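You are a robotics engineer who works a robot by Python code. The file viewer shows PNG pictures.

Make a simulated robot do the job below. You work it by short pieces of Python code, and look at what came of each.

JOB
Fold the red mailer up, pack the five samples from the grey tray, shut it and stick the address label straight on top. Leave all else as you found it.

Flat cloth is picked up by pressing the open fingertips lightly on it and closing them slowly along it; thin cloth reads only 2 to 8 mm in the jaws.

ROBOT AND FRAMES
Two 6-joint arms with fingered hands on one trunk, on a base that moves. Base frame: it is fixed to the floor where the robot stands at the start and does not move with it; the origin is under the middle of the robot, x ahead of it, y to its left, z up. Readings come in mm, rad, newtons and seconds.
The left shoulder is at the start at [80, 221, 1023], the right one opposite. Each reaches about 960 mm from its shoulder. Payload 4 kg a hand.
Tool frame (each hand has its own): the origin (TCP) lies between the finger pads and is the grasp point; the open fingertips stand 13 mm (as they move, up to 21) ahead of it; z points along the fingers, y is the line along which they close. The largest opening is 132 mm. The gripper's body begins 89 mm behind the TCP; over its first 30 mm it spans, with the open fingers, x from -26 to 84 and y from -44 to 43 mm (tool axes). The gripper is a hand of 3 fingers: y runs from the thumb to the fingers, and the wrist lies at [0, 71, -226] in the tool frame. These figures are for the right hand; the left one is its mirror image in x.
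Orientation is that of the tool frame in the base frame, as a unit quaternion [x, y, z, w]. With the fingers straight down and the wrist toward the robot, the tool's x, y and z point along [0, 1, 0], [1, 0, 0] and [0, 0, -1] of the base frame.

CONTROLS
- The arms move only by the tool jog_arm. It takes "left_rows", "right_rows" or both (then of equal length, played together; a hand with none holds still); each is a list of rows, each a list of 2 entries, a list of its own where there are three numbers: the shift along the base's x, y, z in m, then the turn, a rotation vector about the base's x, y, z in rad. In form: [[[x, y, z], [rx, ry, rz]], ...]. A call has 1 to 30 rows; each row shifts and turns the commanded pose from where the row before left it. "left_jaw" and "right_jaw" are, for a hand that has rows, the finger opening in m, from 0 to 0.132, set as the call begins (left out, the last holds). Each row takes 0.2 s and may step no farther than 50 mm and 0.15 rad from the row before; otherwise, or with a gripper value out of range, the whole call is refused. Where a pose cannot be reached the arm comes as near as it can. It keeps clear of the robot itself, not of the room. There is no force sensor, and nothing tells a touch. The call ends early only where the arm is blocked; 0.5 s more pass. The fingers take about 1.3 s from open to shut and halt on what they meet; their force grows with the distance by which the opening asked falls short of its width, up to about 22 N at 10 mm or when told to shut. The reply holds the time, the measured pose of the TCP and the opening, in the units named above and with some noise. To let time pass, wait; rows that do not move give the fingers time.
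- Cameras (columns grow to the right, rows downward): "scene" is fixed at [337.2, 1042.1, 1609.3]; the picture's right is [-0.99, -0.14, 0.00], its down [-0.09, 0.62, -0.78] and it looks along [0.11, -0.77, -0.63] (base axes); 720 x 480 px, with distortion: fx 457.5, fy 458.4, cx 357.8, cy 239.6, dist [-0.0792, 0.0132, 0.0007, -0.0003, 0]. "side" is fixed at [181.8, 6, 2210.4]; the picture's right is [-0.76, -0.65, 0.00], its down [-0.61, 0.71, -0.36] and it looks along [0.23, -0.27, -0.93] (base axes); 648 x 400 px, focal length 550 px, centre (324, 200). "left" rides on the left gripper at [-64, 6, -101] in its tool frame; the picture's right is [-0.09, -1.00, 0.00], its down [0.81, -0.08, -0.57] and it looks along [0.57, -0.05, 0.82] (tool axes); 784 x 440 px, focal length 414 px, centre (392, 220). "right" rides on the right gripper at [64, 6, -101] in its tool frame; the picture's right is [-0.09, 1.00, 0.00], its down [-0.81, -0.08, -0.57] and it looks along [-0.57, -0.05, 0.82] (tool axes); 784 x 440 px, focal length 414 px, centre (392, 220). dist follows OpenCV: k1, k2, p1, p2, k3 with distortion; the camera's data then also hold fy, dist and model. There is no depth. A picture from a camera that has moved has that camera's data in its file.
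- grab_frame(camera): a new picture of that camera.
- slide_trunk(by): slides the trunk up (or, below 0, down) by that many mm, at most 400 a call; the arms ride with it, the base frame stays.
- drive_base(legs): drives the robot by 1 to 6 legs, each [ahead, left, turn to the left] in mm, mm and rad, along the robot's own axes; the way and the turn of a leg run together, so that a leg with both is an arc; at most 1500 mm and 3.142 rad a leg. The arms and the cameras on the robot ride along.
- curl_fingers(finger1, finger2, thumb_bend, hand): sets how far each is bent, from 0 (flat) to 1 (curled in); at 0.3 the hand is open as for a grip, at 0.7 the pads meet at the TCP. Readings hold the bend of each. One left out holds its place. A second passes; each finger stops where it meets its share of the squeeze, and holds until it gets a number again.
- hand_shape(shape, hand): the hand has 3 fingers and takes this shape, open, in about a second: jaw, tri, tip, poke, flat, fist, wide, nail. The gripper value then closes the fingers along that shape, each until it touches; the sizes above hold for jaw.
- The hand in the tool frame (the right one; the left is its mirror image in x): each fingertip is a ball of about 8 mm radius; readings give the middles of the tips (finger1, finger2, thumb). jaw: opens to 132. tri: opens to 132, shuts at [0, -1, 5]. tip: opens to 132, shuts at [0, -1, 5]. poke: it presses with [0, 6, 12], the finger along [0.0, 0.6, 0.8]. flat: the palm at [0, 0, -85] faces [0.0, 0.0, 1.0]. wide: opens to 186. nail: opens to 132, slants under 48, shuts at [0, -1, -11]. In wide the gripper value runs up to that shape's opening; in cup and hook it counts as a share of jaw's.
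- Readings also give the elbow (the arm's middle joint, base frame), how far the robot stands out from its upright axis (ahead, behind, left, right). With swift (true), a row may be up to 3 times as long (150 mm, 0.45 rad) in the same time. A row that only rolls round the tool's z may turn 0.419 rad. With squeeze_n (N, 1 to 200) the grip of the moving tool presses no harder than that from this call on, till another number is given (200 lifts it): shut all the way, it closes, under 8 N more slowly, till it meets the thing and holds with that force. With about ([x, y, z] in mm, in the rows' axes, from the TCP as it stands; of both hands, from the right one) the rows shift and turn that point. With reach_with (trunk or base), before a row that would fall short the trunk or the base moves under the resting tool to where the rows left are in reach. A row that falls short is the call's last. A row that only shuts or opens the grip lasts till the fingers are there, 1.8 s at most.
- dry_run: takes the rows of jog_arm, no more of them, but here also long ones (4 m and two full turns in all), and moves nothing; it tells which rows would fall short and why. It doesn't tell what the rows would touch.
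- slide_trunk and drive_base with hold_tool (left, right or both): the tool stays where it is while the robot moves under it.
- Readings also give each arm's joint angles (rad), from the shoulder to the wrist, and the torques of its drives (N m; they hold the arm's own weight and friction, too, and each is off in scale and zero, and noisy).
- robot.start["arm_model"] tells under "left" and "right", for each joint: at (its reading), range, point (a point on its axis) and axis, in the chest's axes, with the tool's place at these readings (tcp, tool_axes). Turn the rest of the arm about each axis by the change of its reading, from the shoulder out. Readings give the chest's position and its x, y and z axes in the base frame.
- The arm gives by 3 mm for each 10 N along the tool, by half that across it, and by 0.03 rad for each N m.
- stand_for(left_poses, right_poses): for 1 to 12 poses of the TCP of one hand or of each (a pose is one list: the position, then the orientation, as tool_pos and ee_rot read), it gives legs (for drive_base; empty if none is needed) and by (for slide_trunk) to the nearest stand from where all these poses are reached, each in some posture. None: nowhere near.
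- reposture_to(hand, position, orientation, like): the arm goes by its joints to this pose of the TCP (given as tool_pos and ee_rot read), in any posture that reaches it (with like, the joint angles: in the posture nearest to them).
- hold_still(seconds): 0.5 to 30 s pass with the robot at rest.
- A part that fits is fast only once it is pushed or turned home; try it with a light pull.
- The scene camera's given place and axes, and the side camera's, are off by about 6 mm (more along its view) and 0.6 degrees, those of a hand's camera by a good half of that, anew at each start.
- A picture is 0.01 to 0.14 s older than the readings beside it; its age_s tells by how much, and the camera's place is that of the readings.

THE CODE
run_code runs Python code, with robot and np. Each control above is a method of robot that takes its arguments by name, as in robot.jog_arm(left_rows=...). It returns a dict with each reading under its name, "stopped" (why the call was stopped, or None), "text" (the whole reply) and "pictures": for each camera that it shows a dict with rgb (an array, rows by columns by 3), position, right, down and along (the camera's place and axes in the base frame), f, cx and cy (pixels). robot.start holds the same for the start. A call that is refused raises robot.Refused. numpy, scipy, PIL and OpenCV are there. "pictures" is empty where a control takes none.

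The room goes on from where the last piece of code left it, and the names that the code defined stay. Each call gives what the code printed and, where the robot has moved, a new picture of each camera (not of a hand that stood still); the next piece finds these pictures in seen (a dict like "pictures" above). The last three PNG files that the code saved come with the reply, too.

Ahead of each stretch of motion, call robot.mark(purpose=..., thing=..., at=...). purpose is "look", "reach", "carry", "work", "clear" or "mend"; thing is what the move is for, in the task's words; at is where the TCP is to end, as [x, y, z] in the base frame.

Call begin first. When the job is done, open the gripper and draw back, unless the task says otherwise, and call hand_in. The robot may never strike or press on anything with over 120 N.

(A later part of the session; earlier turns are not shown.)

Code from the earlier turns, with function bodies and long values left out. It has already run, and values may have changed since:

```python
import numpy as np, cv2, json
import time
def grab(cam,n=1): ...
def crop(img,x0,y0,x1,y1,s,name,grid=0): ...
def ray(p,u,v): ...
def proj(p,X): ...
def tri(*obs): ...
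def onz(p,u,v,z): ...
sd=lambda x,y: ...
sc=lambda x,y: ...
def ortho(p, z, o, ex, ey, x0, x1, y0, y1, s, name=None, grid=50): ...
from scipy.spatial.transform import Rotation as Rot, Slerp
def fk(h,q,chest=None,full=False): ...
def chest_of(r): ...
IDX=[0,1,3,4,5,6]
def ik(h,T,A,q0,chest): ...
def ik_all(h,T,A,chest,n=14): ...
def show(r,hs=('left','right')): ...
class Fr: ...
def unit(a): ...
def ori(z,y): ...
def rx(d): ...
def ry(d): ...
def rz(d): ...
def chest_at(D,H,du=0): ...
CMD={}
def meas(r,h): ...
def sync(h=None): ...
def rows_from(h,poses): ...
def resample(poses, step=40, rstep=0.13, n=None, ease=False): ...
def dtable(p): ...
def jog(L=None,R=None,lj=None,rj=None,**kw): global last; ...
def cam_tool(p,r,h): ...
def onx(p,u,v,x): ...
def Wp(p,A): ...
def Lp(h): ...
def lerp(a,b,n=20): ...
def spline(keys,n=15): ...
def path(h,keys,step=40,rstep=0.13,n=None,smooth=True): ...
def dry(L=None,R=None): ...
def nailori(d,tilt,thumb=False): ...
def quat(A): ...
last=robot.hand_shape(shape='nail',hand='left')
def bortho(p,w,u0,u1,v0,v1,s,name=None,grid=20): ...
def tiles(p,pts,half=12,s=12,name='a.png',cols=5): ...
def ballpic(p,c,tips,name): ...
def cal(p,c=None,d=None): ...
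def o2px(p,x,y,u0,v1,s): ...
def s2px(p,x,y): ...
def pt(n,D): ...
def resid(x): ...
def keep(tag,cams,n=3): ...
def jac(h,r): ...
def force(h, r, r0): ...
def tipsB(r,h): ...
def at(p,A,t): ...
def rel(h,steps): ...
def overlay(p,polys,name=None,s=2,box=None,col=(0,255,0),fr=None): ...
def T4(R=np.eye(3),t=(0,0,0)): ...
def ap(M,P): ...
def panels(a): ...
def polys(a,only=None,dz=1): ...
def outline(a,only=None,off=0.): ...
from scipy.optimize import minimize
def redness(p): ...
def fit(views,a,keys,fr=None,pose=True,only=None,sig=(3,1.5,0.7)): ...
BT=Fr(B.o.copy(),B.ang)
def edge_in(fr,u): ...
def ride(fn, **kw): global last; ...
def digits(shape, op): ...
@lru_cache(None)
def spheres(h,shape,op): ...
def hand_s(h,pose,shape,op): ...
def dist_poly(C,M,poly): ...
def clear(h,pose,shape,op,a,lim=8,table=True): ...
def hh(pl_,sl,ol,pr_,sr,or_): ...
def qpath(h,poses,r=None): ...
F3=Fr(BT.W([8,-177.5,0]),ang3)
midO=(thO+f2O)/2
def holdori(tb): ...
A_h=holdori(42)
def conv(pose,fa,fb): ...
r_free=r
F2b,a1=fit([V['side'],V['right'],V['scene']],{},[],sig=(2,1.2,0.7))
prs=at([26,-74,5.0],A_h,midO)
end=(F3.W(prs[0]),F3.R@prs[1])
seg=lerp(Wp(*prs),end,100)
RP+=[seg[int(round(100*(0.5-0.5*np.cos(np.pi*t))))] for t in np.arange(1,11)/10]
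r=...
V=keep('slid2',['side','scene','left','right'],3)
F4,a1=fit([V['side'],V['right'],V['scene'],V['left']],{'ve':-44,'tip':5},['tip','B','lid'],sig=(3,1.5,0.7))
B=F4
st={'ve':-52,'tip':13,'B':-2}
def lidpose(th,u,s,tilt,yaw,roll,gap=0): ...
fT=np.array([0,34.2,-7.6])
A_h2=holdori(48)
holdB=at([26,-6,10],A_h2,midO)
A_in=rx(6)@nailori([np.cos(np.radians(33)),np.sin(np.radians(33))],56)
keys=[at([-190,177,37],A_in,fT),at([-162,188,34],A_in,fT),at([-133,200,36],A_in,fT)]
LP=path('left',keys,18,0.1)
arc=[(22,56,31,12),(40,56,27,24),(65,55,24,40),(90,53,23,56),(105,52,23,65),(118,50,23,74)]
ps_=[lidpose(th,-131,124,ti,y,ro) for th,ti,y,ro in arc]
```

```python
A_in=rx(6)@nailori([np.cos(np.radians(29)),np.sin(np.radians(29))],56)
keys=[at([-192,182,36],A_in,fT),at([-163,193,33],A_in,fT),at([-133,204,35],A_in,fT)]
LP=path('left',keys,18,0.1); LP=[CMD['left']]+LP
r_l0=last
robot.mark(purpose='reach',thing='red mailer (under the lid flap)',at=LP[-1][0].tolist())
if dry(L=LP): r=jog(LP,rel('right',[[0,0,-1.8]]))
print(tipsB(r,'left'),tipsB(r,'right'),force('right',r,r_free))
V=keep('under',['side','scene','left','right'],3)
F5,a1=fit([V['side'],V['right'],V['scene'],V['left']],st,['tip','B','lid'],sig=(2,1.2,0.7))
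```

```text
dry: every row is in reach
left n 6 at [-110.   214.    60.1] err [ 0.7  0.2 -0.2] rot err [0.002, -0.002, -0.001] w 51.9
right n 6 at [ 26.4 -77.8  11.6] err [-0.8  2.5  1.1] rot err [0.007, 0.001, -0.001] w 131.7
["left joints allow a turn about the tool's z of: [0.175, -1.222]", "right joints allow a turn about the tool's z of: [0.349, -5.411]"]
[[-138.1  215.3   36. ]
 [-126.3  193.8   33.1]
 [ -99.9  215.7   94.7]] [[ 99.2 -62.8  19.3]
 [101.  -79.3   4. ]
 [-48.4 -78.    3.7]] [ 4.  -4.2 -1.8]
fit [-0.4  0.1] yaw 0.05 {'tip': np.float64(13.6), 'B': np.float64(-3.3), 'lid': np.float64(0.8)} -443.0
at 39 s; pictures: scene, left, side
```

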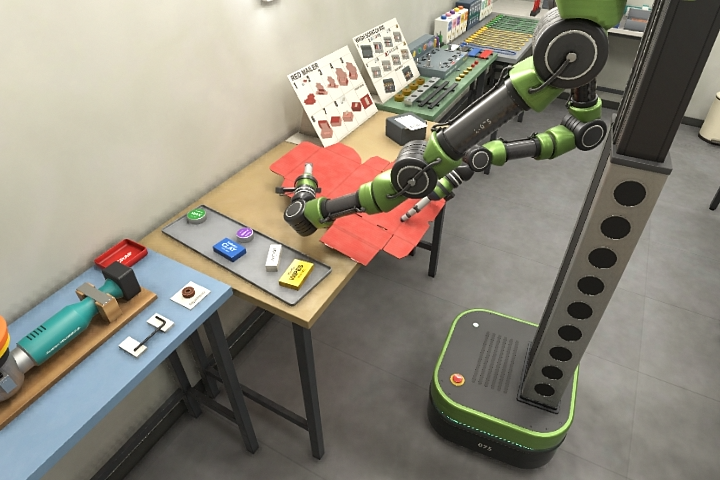

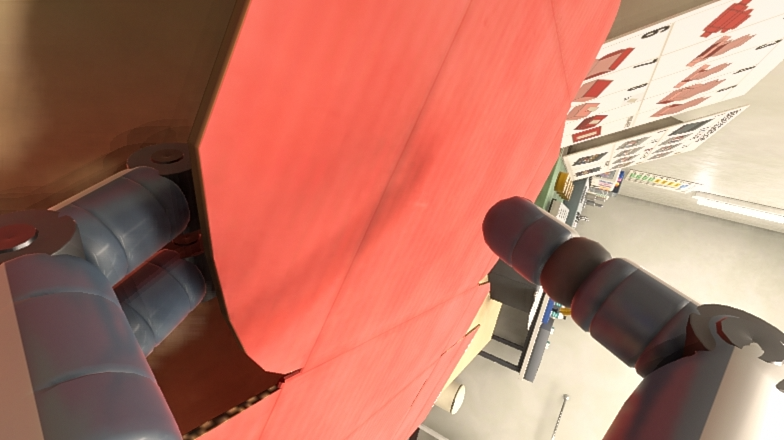

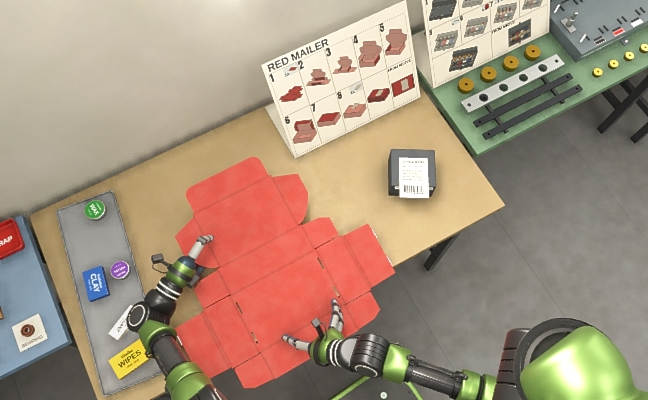

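```python
def seq(h,*parts):
    keep_=CMD[h]; out=[]
    for f_ in parts:
        rows=f_() if callable(f_) else f_
        out+=rows; CMD[h]=out[-1]
    CMD[h]=keep_; return out
RP=seq('right',[Wp(*at([26,-78,9],A_h,midO))],lambda:path('right',[at([26,-72,22],A_h,midO),at([26,-35,31],A_h2,midO),at([26,-6,27],A_h2,midO)],25,0.08),
       [Wp(*at([26,-6,w],A_h2,midO)) for w in (18,12,8,5.5)])
arc=[(22,56,29,12),(40,56,26,24),(65,55,22,41),(90,54,19,58),(105,54,18,68),(118,53,18,77)]
def arcpose(th):
    a=np.array(arc); return lidpose(th,-131,125,*[np.interp(th,a[:,0],a[:,i]) for i in (1,2,3)])
LP=[CMD['left']]*len(RP)+[Wp(*arcpose(t)) for t in (24,30,37,45)]
robot.mark(purpose='work',thing='red mailer (hold the base, fold the back wall up)',at=LP[-1][0].tolist())
if dry(LP,RP): r=jog(LP,RP)
print(tipsB(r,'left'),tipsB(r,'right'),force('right',r,r_free),force('left',r,r_l0))
V=keep('b45',['side','scene','left','right'],3)
F5,a1=fit([V['side'],V['right'],V['scene'],V['left']],{'ve':-52,'tip':1,'B':40},['tip','B','lid','dL'],sig=(3,1.5,0.7))
overlay(V['side'],polys(a1),'a.png',4,(150,150,410,400),fr=F5)
```

```text
dry: every row is in reach
left n 13 at [-107.9  172.8  106.1] err [ 0.1 -2.1 -0.9] rot err [0.001, 0.001, -0.001] w 51.9
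right n 13 at [28.2 -2.2 17.6] err [2.  2.8 4.6] rot err [0.008, 0.007, 0.001] w 131.6
["left joints allow a turn about the tool's z of: [4.189, -1.571]", "right joints allow a turn about the tool's z of: [0.349, -5.411]"]
[[-136.1  184.3   85.1]
 [-126.1  163.6   75.1]
 [ -97.2  161.3  138.6]] [[100.9  12.6  26.5]
 [103.7  -2.5   8.7]
 [-46.3  -3.2  10.6]] [ -1.9   0.1 -12.6] [-0.3 -3.3  1.7]
fit [-0.1 -0.4] yaw 0.19 {'tip': np.float64(0.7), 'B': np.float64(42.3), 'lid': np.float64(4.4), 'dL': np.float64(6.2)} -480.4
at 43 s; pictures: scene, right, left, side, a.png
```

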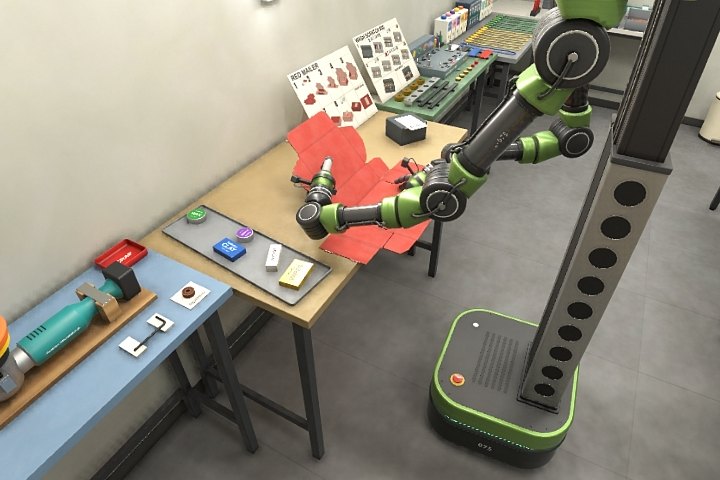

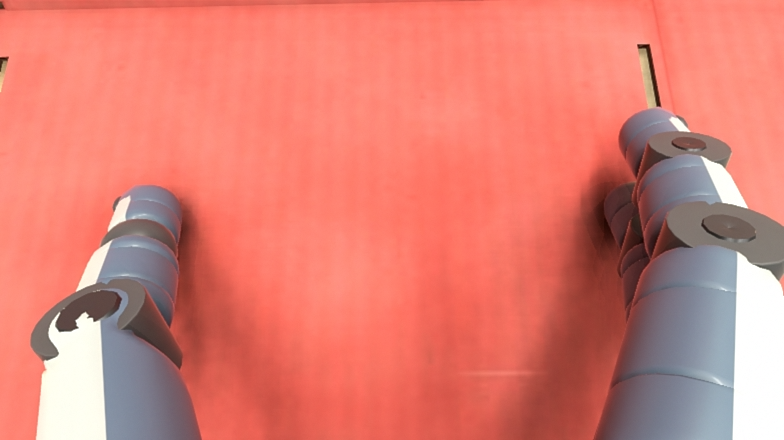

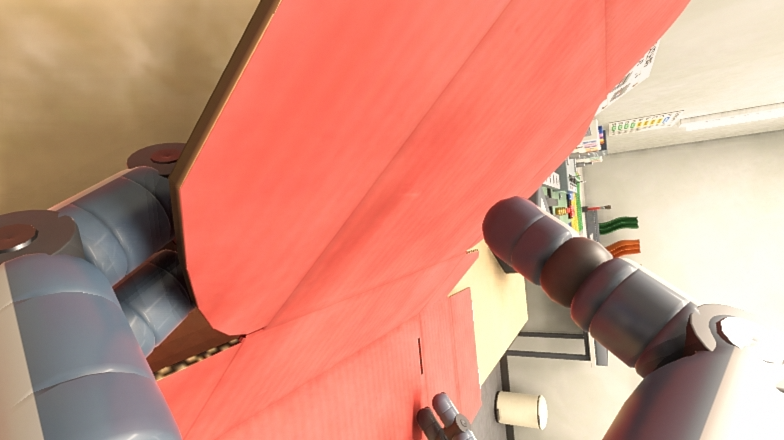

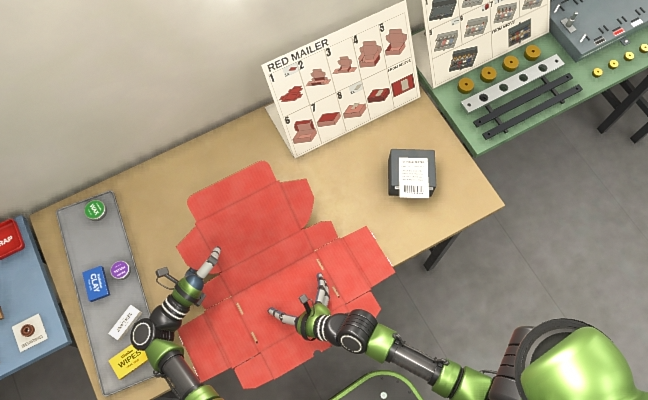

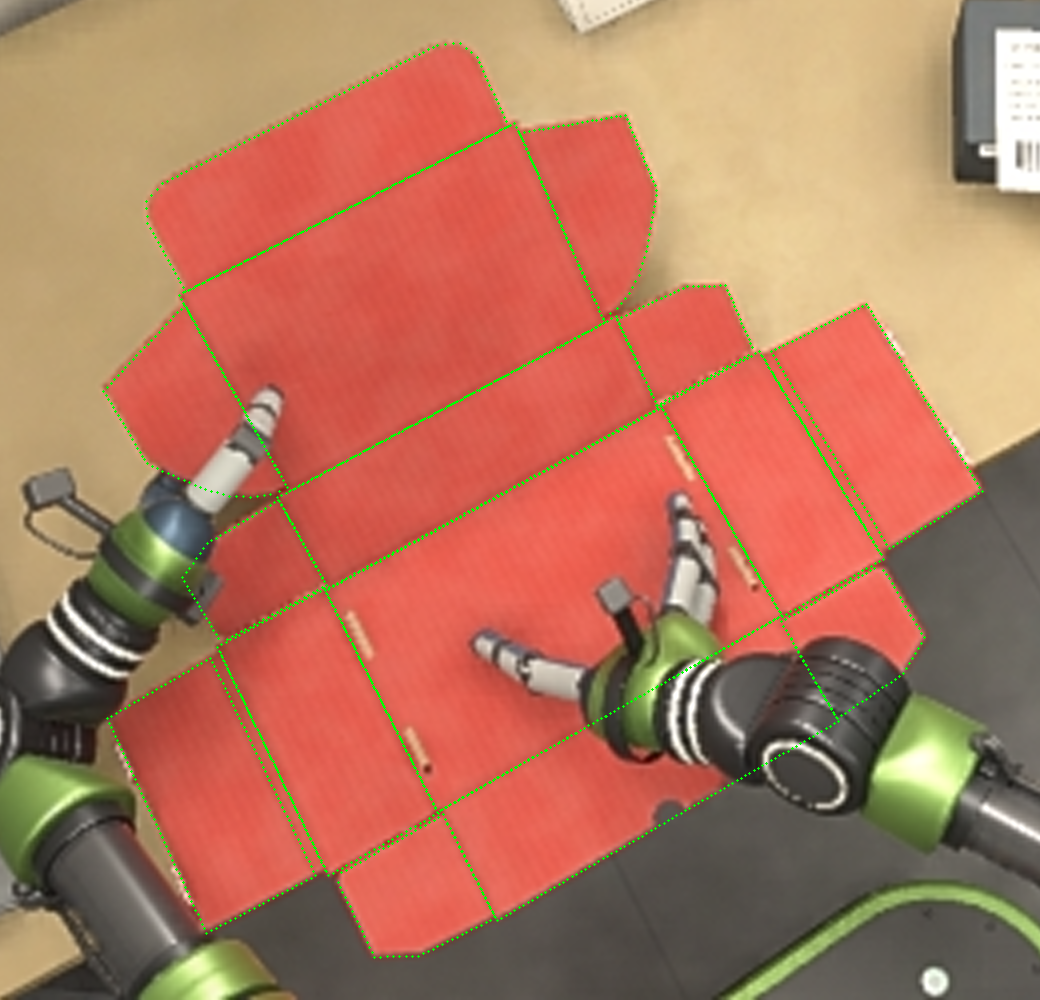

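```python
LP=[Wp(*arcpose(t)) for t in (53,61,69,77,85,92,98)]
robot.mark(purpose='work',thing='red mailer (back wall up)',at=LP[-1][0].tolist())
if dry(LP): r=jog(LP)
print(tipsB(r,'left'),force('right',r,r_free))
V=keep('b98',['side','scene','left','right'],3)
F5,a1=fit([V['side'],V['scene'],V['left']],{'ve':-52,'B':95,'lid':5,'dL':6},['B','lid','dL','tuck'],sig=(3,1.5,0.7))
overlay(V['side'],polys(a1),'a.png',4,(150,180,410,400),fr=F5)
overlay(V['scene'],polys(a1),'b.png',4,(250,70,460,280),fr=F5)
```

```text
dry: every row is in reach
left n 7 at [-106.4   57.9  144.1] err [-0.3 -2.2 -0.7] rot err [0.003, -0.005, -0.004] w 52.0
["left joints allow a turn about the tool's z of: [3.316, -2.443]"]
[[-134.9   80.3  136.9]
 [-127.6   68.9  115.7]
 [ -94.4   29.4  162.7]] [ -2.5   1.9 -13.8]
fit [-0.5 -0.6] yaw 0.31 {'B': np.float64(96.8), 'lid': np.float64(4.5), 'dL': np.float64(5.6), 'tuck': np.float64(0.9)} -391.6
at 45 s; pictures: scene, left, side, a.png, b.png
```

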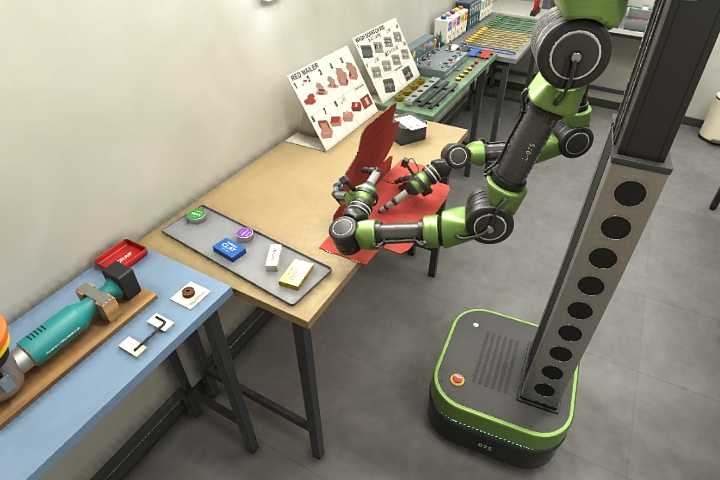

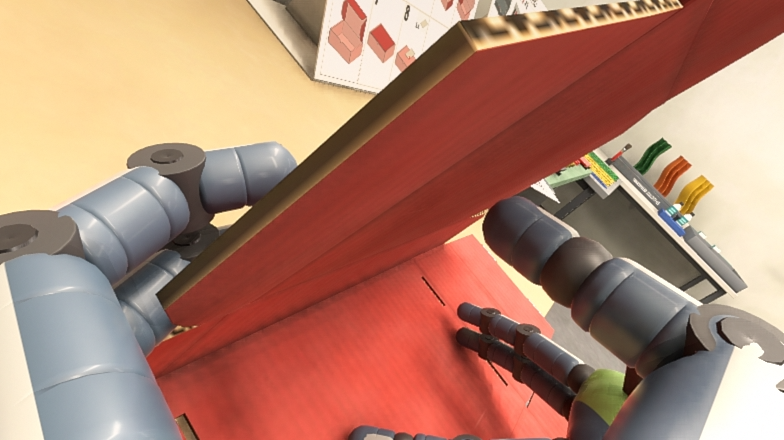

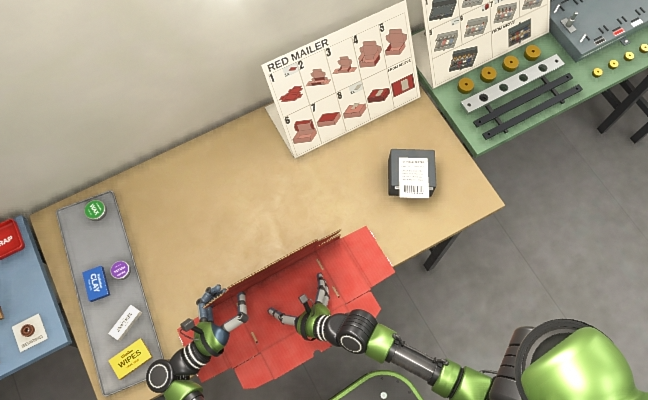

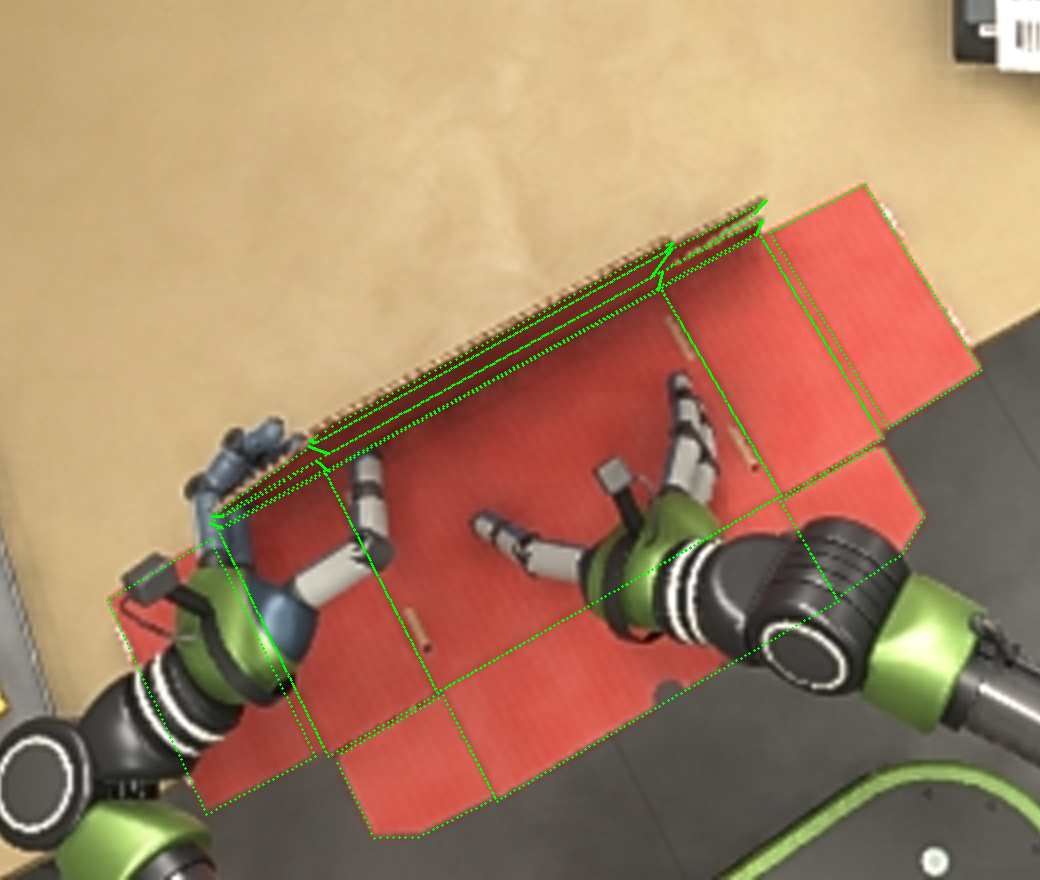

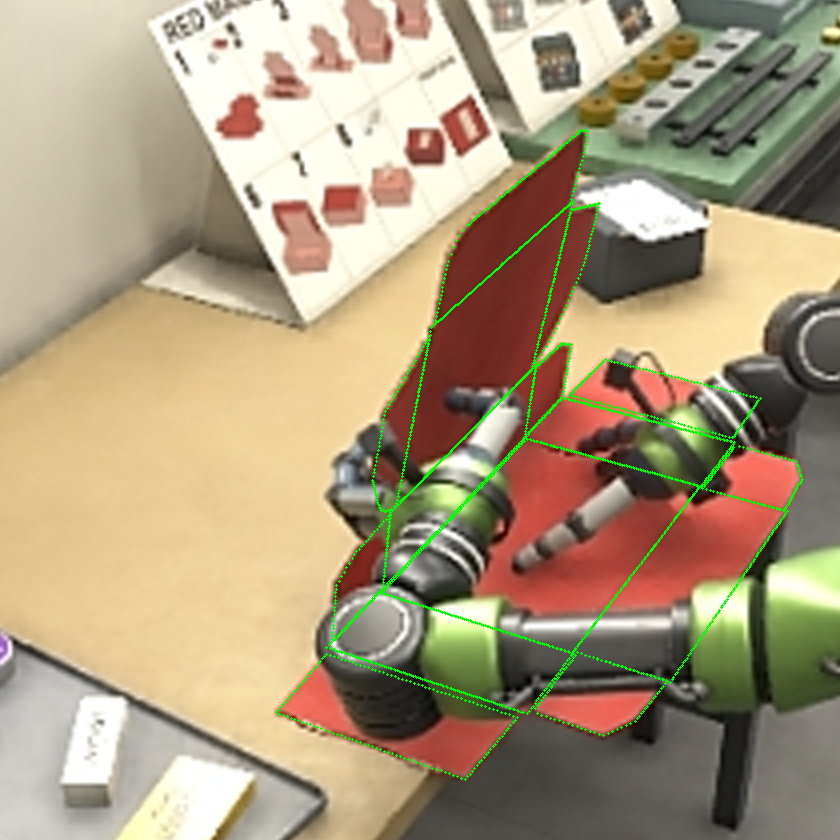

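```python
LP=[Wp(*arcpose(t)) for t in (103,103,97,90,85)]
if dry(LP): r=jog(LP)
V=keep('brel',['side','scene','left'],3)
F5,a1=fit([V['side'],V['scene'],V['left']],{'ve':-52,'B':88,'lid':1,'dL':1},['B','lid','dL'],sig=(3,1.5,0.7))
overlay(V['scene'],polys(a1),'b.png',4,(250,70,460,280),fr=F5)
print(clear('left',(B.L(meas(r,'left')[0]),B.R.T@meas(r,'left')[1]),'nail',52,a1,lim=25))
```

```text
dry: every row is in reach
left n 5 at [-105.4   88.8  145.1] err [ 0.9 -2.   0.2] rot err [0.0, -0.002, -0.002] w 52.0
["left joints allow a turn about the tool's z of: [3.665, -2.094]"]
fit [ 0.6 -0.5] yaw 0.31 {'B': np.float64(83.8), 'lid': np.float64(4.4), 'dL': np.float64(5.1)} -430.1
{'f2m/eBL+': 22, 'f1T/lid-': 21, 'f2d/lid-': 12, 'f2T/lid-': 7, 'thd/lid+': 22, 'thT/lid+': 17, 'f1p/dL+': 6, 'f1p/dL-': 5, 'f1m/dL-': 6, 'f1d/dL-': 13, 'f1T/dL-': 13, 'f2p/dL+': 9, 'f2m/dL-': -4, 'f2d/dL-': 0, 'f2T/dL-': 0, 'thT/dL+': 24, 'cam/dL+': 22}
at 46 s; pictures: scene, left, side, b.png
```

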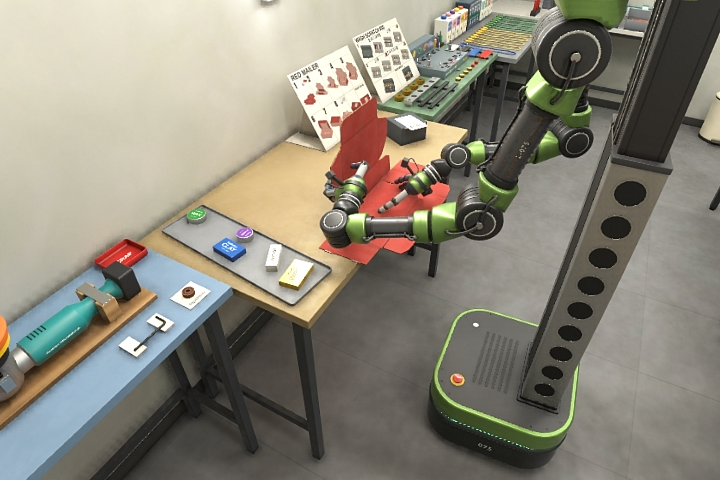

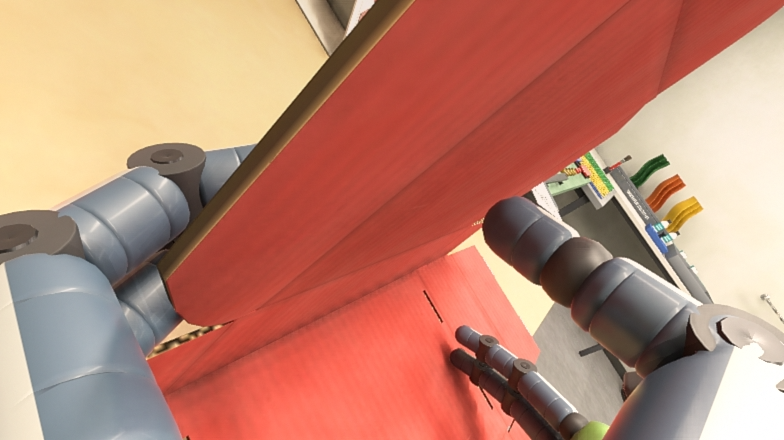

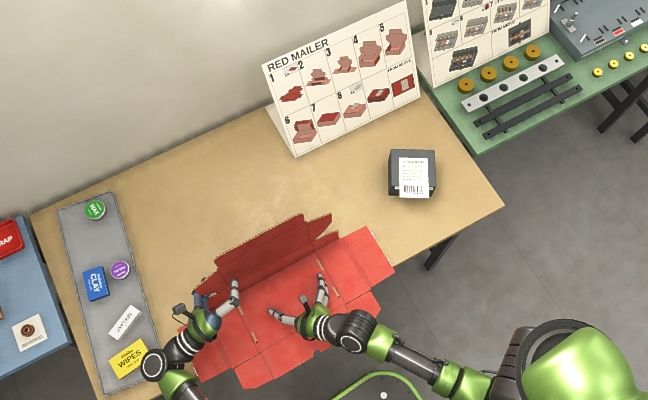

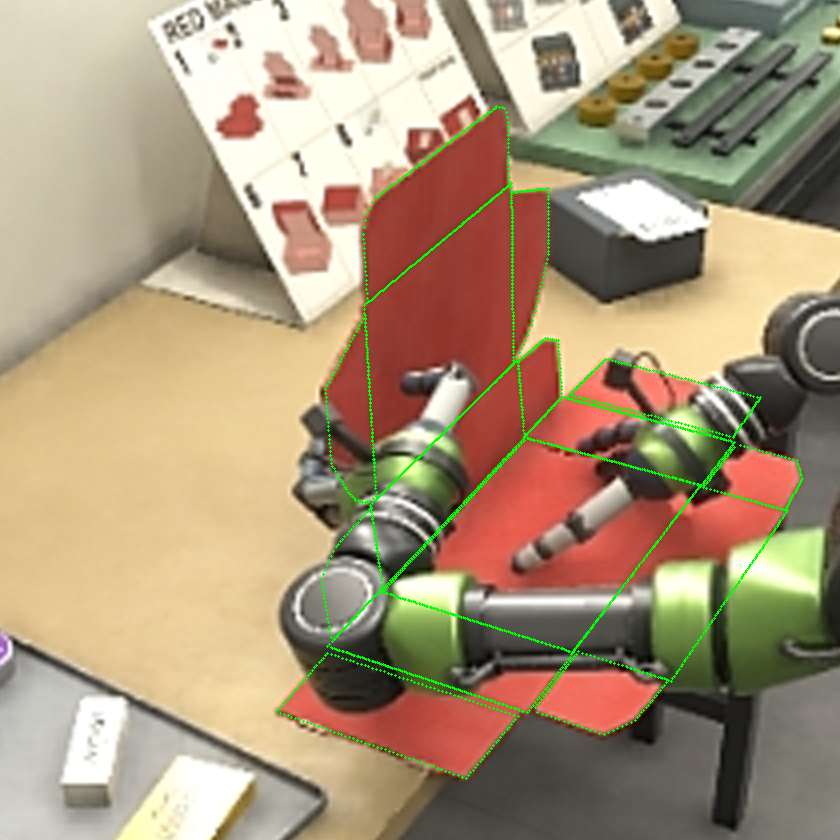

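```python
LP=[Wp(*arcpose(t)) for t in (79,73,68)]
if dry(LP): r=jog(LP)
V=keep('brel2',['side','scene','left'],3)
F5,a1=fit([V['side'],V['scene'],V['left']],{'ve':-52,'B':72,'lid':3,'dL':3},['B','lid','dL'],sig=(3,1.5,0.7))
overlay(V['scene'],polys(a1),'b.png',4,(250,70,460,280),fr=F5)
def mB(h,r=None):
    T,A=meas(r or last,h); return B.L(T),B.R.T@A
print(clear('left',mB('left'),'nail',52,a1,lim=25))
```

```text
dry: every row is in reach
left n 3 at [-107.3  128.   134.1] err [-0.4 -1.6 -1.4] rot err [-0.003, -0.004, 0.001] w 52.1
["left joints allow a turn about the tool's z of: [3.84, -1.92]"]
fit [ 0.5 -0.9] yaw 0.38 {'B': np.float64(66.5), 'lid': np.float64(3.7), 'dL': np.float64(3.7)} -457.2
{'f2p/eBL+': 22, 'f2m/eBL+': 17, 'f2m/eBL-': 20, 'f2d/eBL-': 24, 'f1T/lid-': 20, 'f2d/lid-': 13, 'f2T/lid-': 7, 'thT/lid+': 23, 'f1p/dL+': 12, 'f1p/dL-': 8, 'f1m/dL-': 5, 'f1d/dL-': 10, 'f1T/dL-': 10, 'f2p/dL+': 13, 'f2m/dL+': 10, 'f2m/dL-': -3, 'f2d/dL-': 0, 'f2T/dL-': -1}
at 48 s; pictures: scene, left, side, b.png
```

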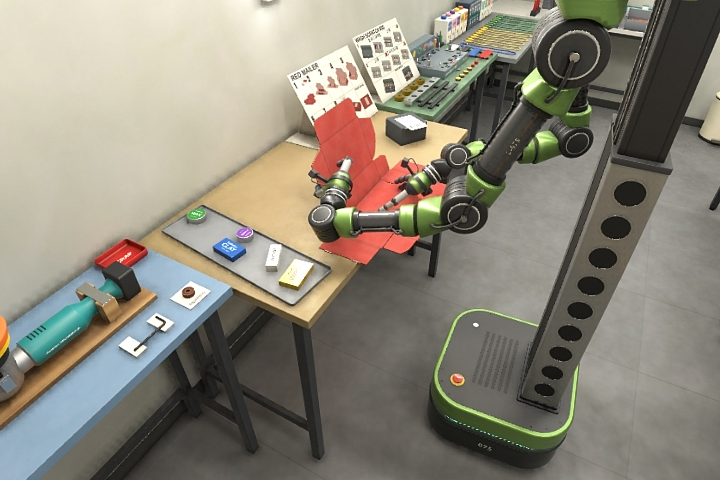

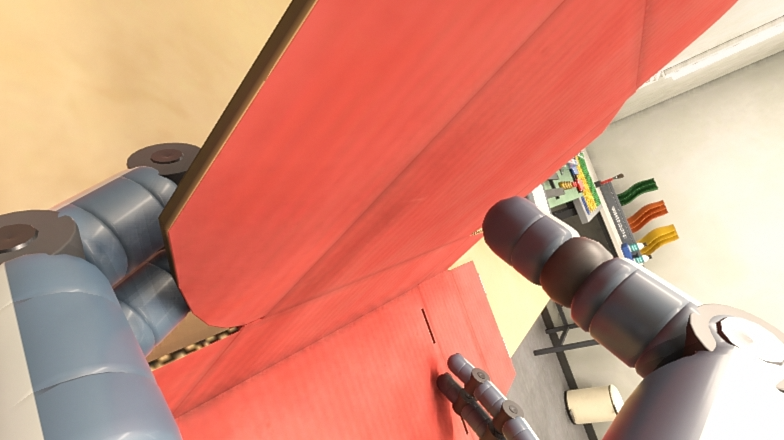

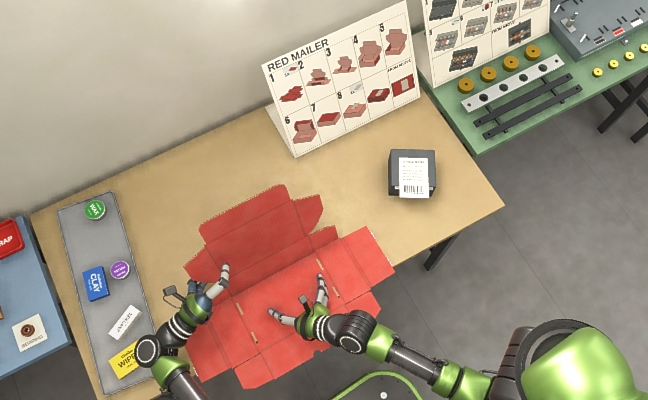

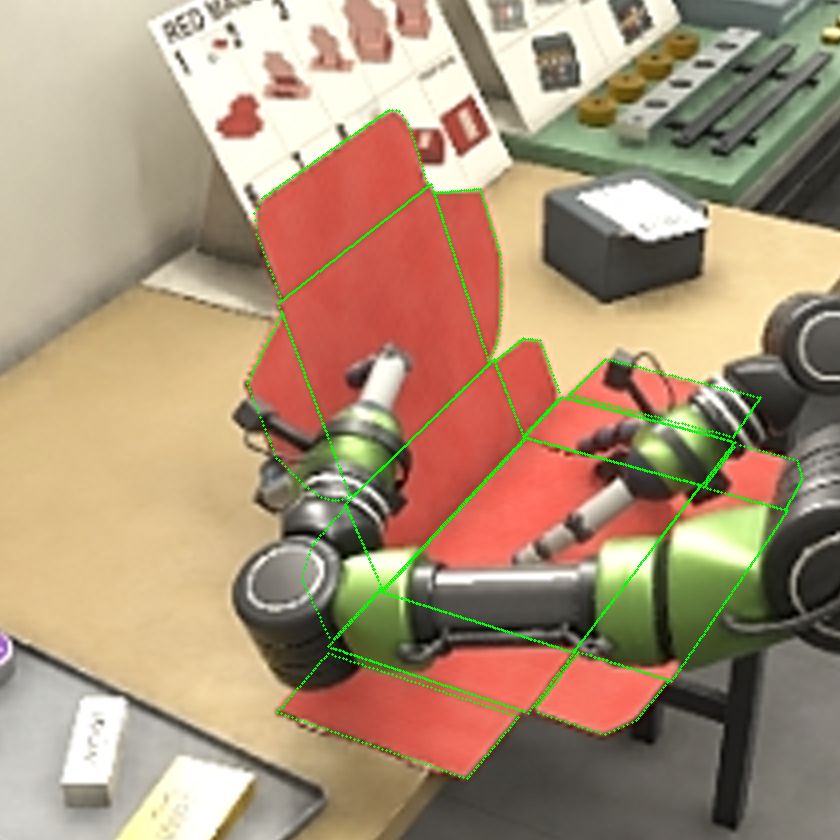

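```python
LP=[Wp(*arcpose(t)) for t in (62,56,51)]
if dry(LP): r=jog(LP)
V=keep('brel3',['side','scene','left'],3)
F5,a1=fit([V['side'],V['scene'],V['left']],{'ve':-52,'B':56,'lid':3,'dL':3},['B','lid','dL'],sig=(3,1.5,0.7))
print(clear('left',mB('left'),'nail',52,a1,lim=25))
```

```text
dry: every row is in reach
left n 3 at [-109.4  163.9  115.4] err [-1.7 -0.3 -0.7] rot err [0.001, -0.0, -0.004] w 52.6
["left joints allow a turn about the tool's z of: [4.014, -1.745]"]
fit [-0.  -0.2] yaw 0.26 {'B': np.float64(49.6), 'lid': np.float64(1.9), 'dL': np.float64(2.4)} -469.1
{'f2p/eBL+': 18, 'f2m/eBL+': 14, 'f2m/eBL-': 17, 'f1T/lid-': 21, 'f2d/lid-': 14, 'f2T/lid-': 9, 'f1p/dL+': 11, 'f1m/dL-': 3, 'f1d/dL-': 8, 'f1T/dL-': 7, 'f2p/dL+': 15, 'f2m/dL-': -2, 'f2d/dL-': 0, 'f2T/dL-': -1}
at 50 s; pictures: scene, left, side
```

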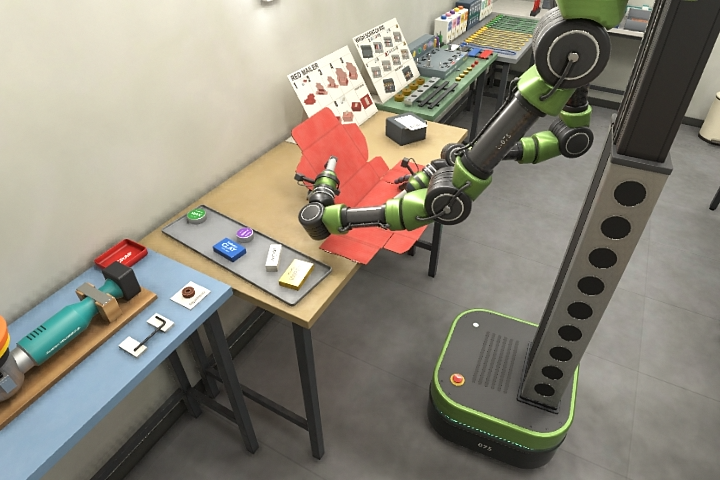

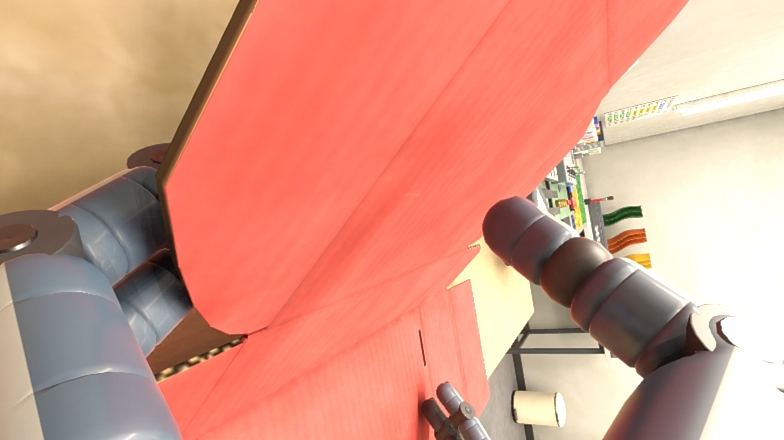

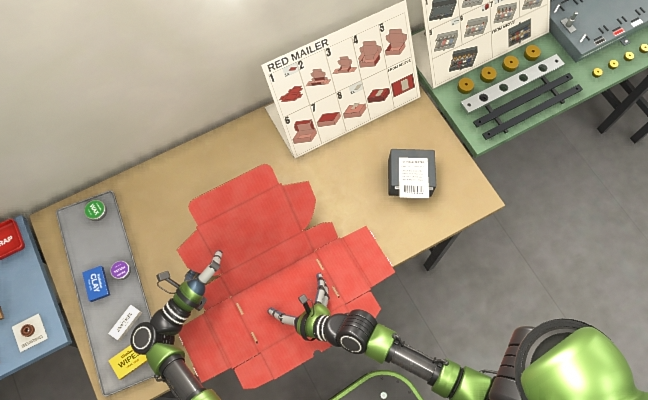

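```python
B=F5
def tips_of(h,shape,op):
    F_,T_=digits(shape,op); sx=1 if h=='right' else -1
    return np.array([12*sx,*F_[3]]),np.array([-12*sx,*F_[3]]),np.array([0,*T_[3]])
def stance(h,shape,op,pth,pf,lean,w):
    # thumb at pth, lower finger toward pf, lean about the line between them
    f1_,f2_,th_=tips_of(h,shape,op); d=unit(np.r_[np.array(pf)-np.array(pth),0]); A0=Rot.from_rotvec(d*np.radians(lean)).as_matrix()@ori([0,0,-1],d)
    ff=f1_ if (A0@f1_)[2]<(A0@f2_)[2] else f2_
    v=A0@(ff-th_); R_=Rot.align_vectors([d],[unit(v)])[0].as_matrix(); A=R_@A0
    return at([pth[0],pth[1],w],A,th_)
for lean in (-12,12):
    sH=stance('right','nail',95,(218,60),(268,-38),lean,10)
    print(lean,sH[1][:,2],qpath('right',path('right',[sH]))[-1],[clear('right',sH,'nail',95,{'B':t},lim=14,table=False) for t in (90,160)])
TRAY=[(BT.L(x)) for x in []]
def items_clear(C,Rr):
    P_=BT.L(B.W(C)); inside=(P_[:,0]-Rr<-315+0.11*P_[:,1])&(P_[:,1]+Rr>-150); return np.where(inside,P_[:,2]-Rr-40,99).min()
chn=chest_of(last)
def lid_cand(th,x,op):
    u,s_,ti,ya,lag=x; d=[np.cos(np.radians(ya)),np.sin(np.radians(ya))]; A=rx(th-lag)@nailori(d,ti)
    f1_,f2_,_=tips_of('left','nail',op); fm=(f1_+f2_)/2; n=rx(th)@[0,0,1]; low=min(-(A@[xx,0,0])@n for xx in (12,-12))
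    return at(np.array([0,79.2,1])+rx(th)@np.array([u,s_,-9+low]),A,fm)
def lid_cost(th,x,op,qprev,Aprev):
    p=lid_cand(th,x,op); C,Rr,N=hand_s('left',p,'nail',op); c=0; P_=panels({'B':th-2,'lid':4,'dL':5})
    isf=np.array([n[0]=='f' and n[2] in 'dTm' for n in N])
    for k in ('dL','lid','eBL','B','base','oL','iL','F','eFL'):
        d,_=dist_poly(C,*P_[k]); d=d-Rr; lim=np.where(isf,-1.5,5) if k in('dL','lid') else 6
        c+=(np.maximum(lim-d,0)**2).sum()
    c+=(np.maximum(8-(C[:,2]-Rr),0)**2).sum()+max(0,8-items_clear(C,Rr))**2
    q,e=ik('left',*Wp(*p),qprev,chn); c+=e**2+max(0,-np.degrees(q[5])-108)**2+max(0,25-np.degrees(q[3]))**2
    c+=0.02*np.degrees(np.linalg.norm(Rot.from_matrix(p[1]@Aprev.T).as_rotvec()))**2+0.05*max(0,-133-x[0])**2+0.003*(x[1]-130)**2
    return c,q,p
q=np.array(last['left_joint angles']); x=np.array([-131,130,60,15,15.]); Ap=arcpose(51)[1]; PLAN=[]
t0=time.time()
for th,g in ((70,[-133,130,60,10,15]),(90,[-134,135,58,-5,15]),(110,[-135,140,60,-25,15]),(128,[-135,145,75,-40,15]),(145,[-135,145,100,-40,15]),(160,[-135,145,125,-35,15])):
    res=minimize(lambda x:lid_cost(th,x,28,q,Ap)[0],g,method='Nelder-Mead',options=dict(initial_simplex=np.vstack([g,g+np.diag([5,10,10,12,12])]),maxfev=220,xatol=.5,fatol=.3))
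    c,q,p=lid_cost(th,res.x,28,q,Ap); dA=np.degrees(np.linalg.norm(Rot.from_matrix(p[1]@Ap.T).as_rotvec())); Ap=p[1]; PLAN.append((th,*res.x))
    print(th,res.x.round(),round(c),round(dA),np.degrees(q[IDX]).round(),clear('left',p,'nail',28,{'B':th-2,'lid':4,'dL':5},lim=4))
print(time.time()-t0)
```

```text
-12 [-0.18 -0.1  -0.98] [14, -2, 101, 29, -71, 151, 0] [{'thT/oR+': 12, 'thd/sR+': 11, 'thT/sR+': 6, 'f1d/iR+': 6, 'f1T/iR+': 0, 'f2d/iR+': 11, 'f2T/iR+': 5, 'thd/iR+': 6, 'thT/iR+': 0}, {'thT/oR+': 12, 'thd/sR+': 11, 'thT/sR+': 6, 'f1d/iR+': 6, 'f1T/iR+': 0, 'f2d/iR+': 11, 'f2T/iR+': 5, 'thd/iR+': 6, 'thT/iR+': 0}]
12 [ 0.19  0.09 -0.98] [4, -8, 107, 14, -62, 139, 0] [{'thp/eBR+': 9, 'thm/eBR+': 0, 'thT/oR+': 12, 'thd/sR+': 9, 'thT/sR+': 6, 'f1d/iR+': 13, 'f1T/iR+': 9, 'f2d/iR+': 6, 'f2T/iR+': 0, 'thd/iR+': 6, 'thT/iR+': 0}, {'thd/eBR-': 13, 'thT/oR+': 12, 'thd/sR+': 9, 'thT/sR+': 6, 'f1d/iR+': 13, 'f1T/iR+': 9, 'f2d/iR+': 6, 'f2T/iR+': 0, 'thd/iR+': 6, 'thT/iR+': 0}]
70 [-132.  125.   58.   22.   31.] 2 9 [ 12.  18.  57. 109. -98.  38.] {'f2m/dL-': 2, 'f2d/dL-': 1, 'f2T/dL-': 0}
90 [-121.  125.   60.   18.   34.] 7 18 [  12.   14.   60.  107. -108.   22.] {'f2T/lid-': 0, 'f2m/dL-': 2, 'f2d/dL-': 1, 'f2T/dL-': -1}
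110 [-127.  119.   51.    9.   32.] 13 24 [  14.    5.   71.   96. -108.    1.] {'thT/lid+': 4, 'f2m/dL-': 2, 'f2d/dL-': 1, 'f2T/dL-': 0}
128 [-130.  129.   49.   -2.   35.] 8 19 [  17.   -2.   80.   84. -109.  -16.] {'f2d/dL-': 2, 'f2T/dL-': 0}
145 [-139.  203.  139.   -7. -115.] 25 19 [  24.  -19.  100.   93. -108.    4.] {'thp/tuck+': -4, 'thm/tuck+': -9, 'thm/tuck-': -10, 'thd/tuck-': -3, 'f2m/dL-': -2, 'f2d/dL-': 3, 'f2T/dL-': 4}
160 [-108.  159.  141.    4.  -93.] 6 14 [ 15. -18.  98.  81. -99.   5.] {'f2d/lid-': 1, 'f2T/lid-': 0, 'f2m/dL-': 3, 'f2d/dL-': 1, 'f2T/dL-': 1}
50.05326747894287
at 50 s; pictures: none, as the robot has not moved
```

```python
def lid_cost2(th,x,op,qprev,Aprev):
    c,q,p=lid_cost(th,x,op,qprev,Aprev); tt=p[0]+p[1]@tips_of('left','nail',op)[2]
    h_=(tt-np.array([0,79.2,1]))@(rx(th)@[0,0,1]); return c+3*max(0,13-h_)**2+0.3*max(0,x[0]+126)**2+0.02*max(0,x[1]-150)**2,q,p
PL2=[(51,-131,125,55.6,24.2,19.5)]+PLAN[:4]; q=ik('left',*Wp(*lid_cand(128,PLAN[3][1:],28)),np.radians([17,-2,0,80,84,-109,-16]),chn)[0]; Ap=lid_cand(128,PLAN[3][1:],28)[1]; g=np.array(PLAN[3][1:])
for th in (136,144,152,160):
    res=minimize(lambda x:lid_cost2(th,x,28,q,Ap)[0],g,method='Nelder-Mead',options=dict(initial_simplex=np.vstack([g,g+np.diag([4,8,8,-10,6])]),maxfev=330,xatol=.5,fatol=.3))
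    g=res.x; c,q,p=lid_cost2(th,g,28,q,Ap); dA=np.degrees(np.linalg.norm(Rot.from_matrix(p[1]@Ap.T).as_rotvec())); Ap=p[1]; PL2.append((th,*g))
    print(th,g.round(),round(c),round(dA),np.degrees(q[IDX]).round(),clear('left',p,'nail',28,{'B':th-2,'lid':4,'dL':5},lim=6),'z',p[1][:,2],'y',p[1][:,1])
```

```text
136 [-130.  127.   50.   -6.   36.] 1 7 [  17.   -3.   80.   80. -108.  -25.] {'thT/lid+': 5, 'f1p/dL-': 6, 'f2p/dL-': 5, 'f2d/dL-': 3, 'f2T/dL-': 0} z [0.76 0.65 0.03] y [-0.64  0.74  0.19]
144 [-133.  128.   51.   -9.   40.] 1 6 [  19.   -4.   80.   75. -108.  -33.] {'thT/lid+': 5, 'f2d/dL-': 3, 'f2T/dL-': 1} z [0.77 0.64 0.04] y [-0.62  0.73  0.29]
152 [-133.  128.   54.  -11.   42.] 1 6 [  20.   -4.   77.   71. -108.  -41.] {'thT/lid+': 5, 'f2d/dL-': 4, 'f2T/dL-': 1, 'thT/dL+': 6, 'palm/dL+': 5} z [0.79 0.61 0.05] y [-0.58  0.72  0.38]
160 [-136.  131.   57.  -14.   45.] 1 7 [  21.   -4.   76.   66. -108.  -50.] {'thT/lid+': 5, 'f2d/dL-': 4, 'f2T/dL-': 1, 'thT/dL+': 5, 'palm/dL+': 5} z [0.82 0.57 0.05] y [-0.52  0.71  0.48]
at 50 s; pictures: none, as the robot has not moved
```

```python
sH=stance('right','nail',95,(219,58),(268,-38),-12,10)
up_=lambda p,d:(p[0]+np.array([0,0,d]),p[1])
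p0,A0=Lp('right')
RP=seq('right',[CMD['right']]*2,[Wp(p0+[0,0,12],A0)],lambda:path('right',[(p0+[25,0,32],A0),up_(sH,35),up_(sH,12)],36,0.14),[Wp(*up_(sH,d)) for d in (3,-2,-5.5)])
for p in RP[2:]: print(clear('right',(B.L(p[0]),B.R.T@p[1]),'nail',110,{'B':45},lim=5,table=False),end=' ')
LP=[Wp(*arcpose(t)) for t in (45,40,36)]
robot.mark(purpose='reach',thing='red mailer (hold its right wing)',at=RP[-1][0].tolist())
if dry(LP,RP): r=jog(LP,RP,rj=95)
print(tipsB(r,'right'),r['right_fingertips'],r['right_joint torques'])
V=keep('sidehold',['side','scene','left'],3)
F5,a1=fit([V['side'],V['scene'],V['left']],{'ve':-52,'B':40,'lid':1,'dL':1},['B','lid','dL'],sig=(3,1.5,0.7))
print(clear('left',mB('left'),'nail',52,a1,lim=12))
```

```text
{} {} {} {} {} {} {} {} {} {} {} {} {} {} {} {'thT/sR+': 5, 'f1T/iR+': 1, 'thT/iR+': 0} {'thT/sR+': 2, 'f1d/iR+': 2, 'f1T/iR+': -4, 'f2T/iR+': 1, 'thd/iR+': 2, 'thT/iR+': -5} {'thd/sR+': 5, 'thT/sR+': 2, 'f1d/iR+': -1, 'f1T/iR+': -8, 'f2d/iR+': 4, 'f2T/iR+': -3, 'thd/iR+': -2, 'thT/iR+': -8} dry: every row is in reach
left n 20 at [-108.2  188.    90.1] err [ 0.1 -1.1 -1.5] rot err [0.002, -0.003, -0.002] w 52.3
right n 20 at [240.1   6.7  18.1] err [ 1.1  1.5 13.9] rot err [0.012, -0.008, 0.003] w 95.4
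["left joints allow a turn about the tool's z of: [4.189, -1.571]", "right joints allow a turn about the tool's z of: [0.175, -1.396]"]
[[270.6 -41.5  12. ]
 [248.5 -48.9  16.4]
 [219.5  56.7  12. ]] [[12.1, 55.8, 5.0], [-11.6, 54.8, 5.2], [0.0, -54.2, 5.1]] [-0.14, -3.77, -1.07, -2.74, -1.6, 0.32, -0.92]
fit [-0. -0.] yaw 0.17 {'B': np.float64(36.2), 'lid': np.float64(0.3), 'dL': np.float64(2.9)} -463.2
{'f2p/eBL+': 12, 'f2m/eBL-': 10, 'f2T/lid-': 8, 'f1p/dL-': 11, 'f1m/dL-': 5, 'f1d/dL-': 9, 'f1T/dL-': 8, 'f2m/dL-': 1, 'f2d/dL-': 3, 'f2T/dL-': 2}
at 55 s; pictures: scene, right, left, side
```

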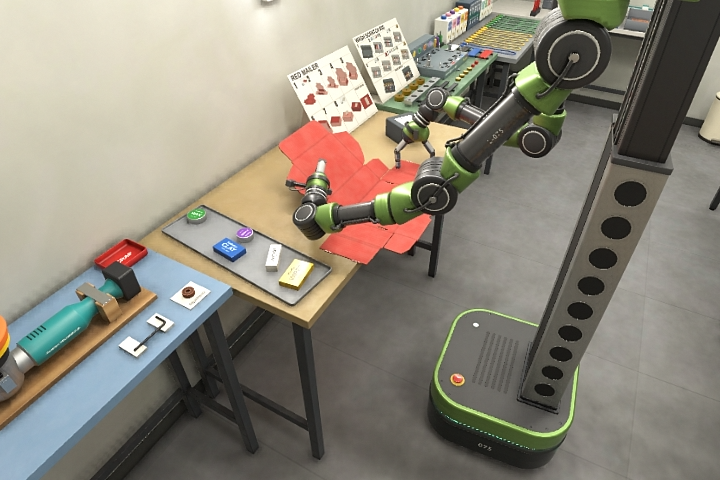

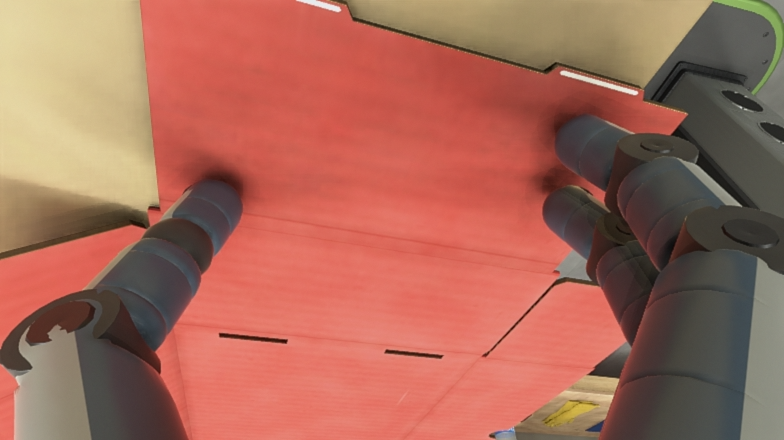

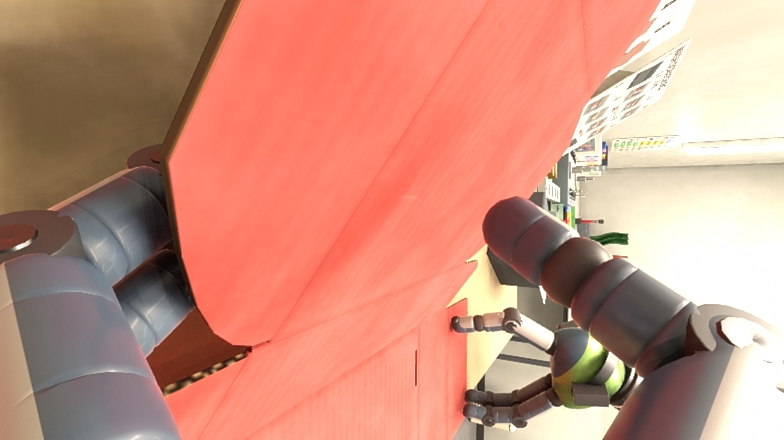

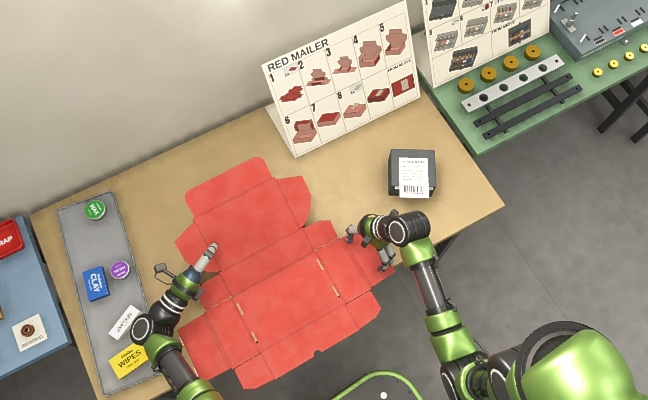

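```python
PLa=np.array([(36,-131,125,56,26.5,15)]+[tuple(p) for p in PL2])
PLa[3,1]=-128; PLa[4,1]=-129
def fold_pose(th): return lid_cand(th,[np.interp(th,PLa[:,0],PLa[:,i]) for i in range(1,6)],28)
ths=[45,55,65,74,83,92,101,110,118,126,134,142,149,155,160]
LP=[Wp(*fold_pose(t)) for t in ths]
print(max(np.linalg.norm(r_[1]) for r_ in rows_from('left',LP)),[B.L(p[0]+p[1]@[0,71,-226]).round() for p in LP[-4:]])
robot.mark(purpose='work',thing='red mailer (break the back crease)',at=LP[-1][0].tolist())
if dry(LP): r=jog(LP,rel('right',[[0,0,7.5]]),lj=28)
V=keep('deep',['side','scene','left'],3)
F5,a1=fit([V['side'],V['scene']],{'ve':-52,'B':157,'lid':5,'dL':5},['B','lid','dL'],sig=(3,1.5,0.7))
overlay(V['side'],polys(a1),'a.png',4,(150,200,410,400),fr=F5)
overlay(V['scene'],polys(a1),'b.png',4,(280,120,490,300),fr=F5)
```

```text
0.18812468805355048 [array([-328., -113.,   97.]), array([-330., -120.,   88.]), array([-334., -124.,   80.]), array([-337., -127.,   75.])]
dry: every row is in reach
Traceback (most recent call last):
  File "code42", line 9, in <module>
    if dry(LP): r=jog(LP,rel('right',[[0,0,7.5]]),lj=28)
                  ~~~^^^^^^^^^^^^^^^^^^^^^^^^^^^^^^^^^^^
  File "code10", line 21, in jog
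    last=robot.jog_arm(**a,**kw)
Refused: row 7 steps farther than a row can; nothing moved
at 55 s; pictures: scene, side
```

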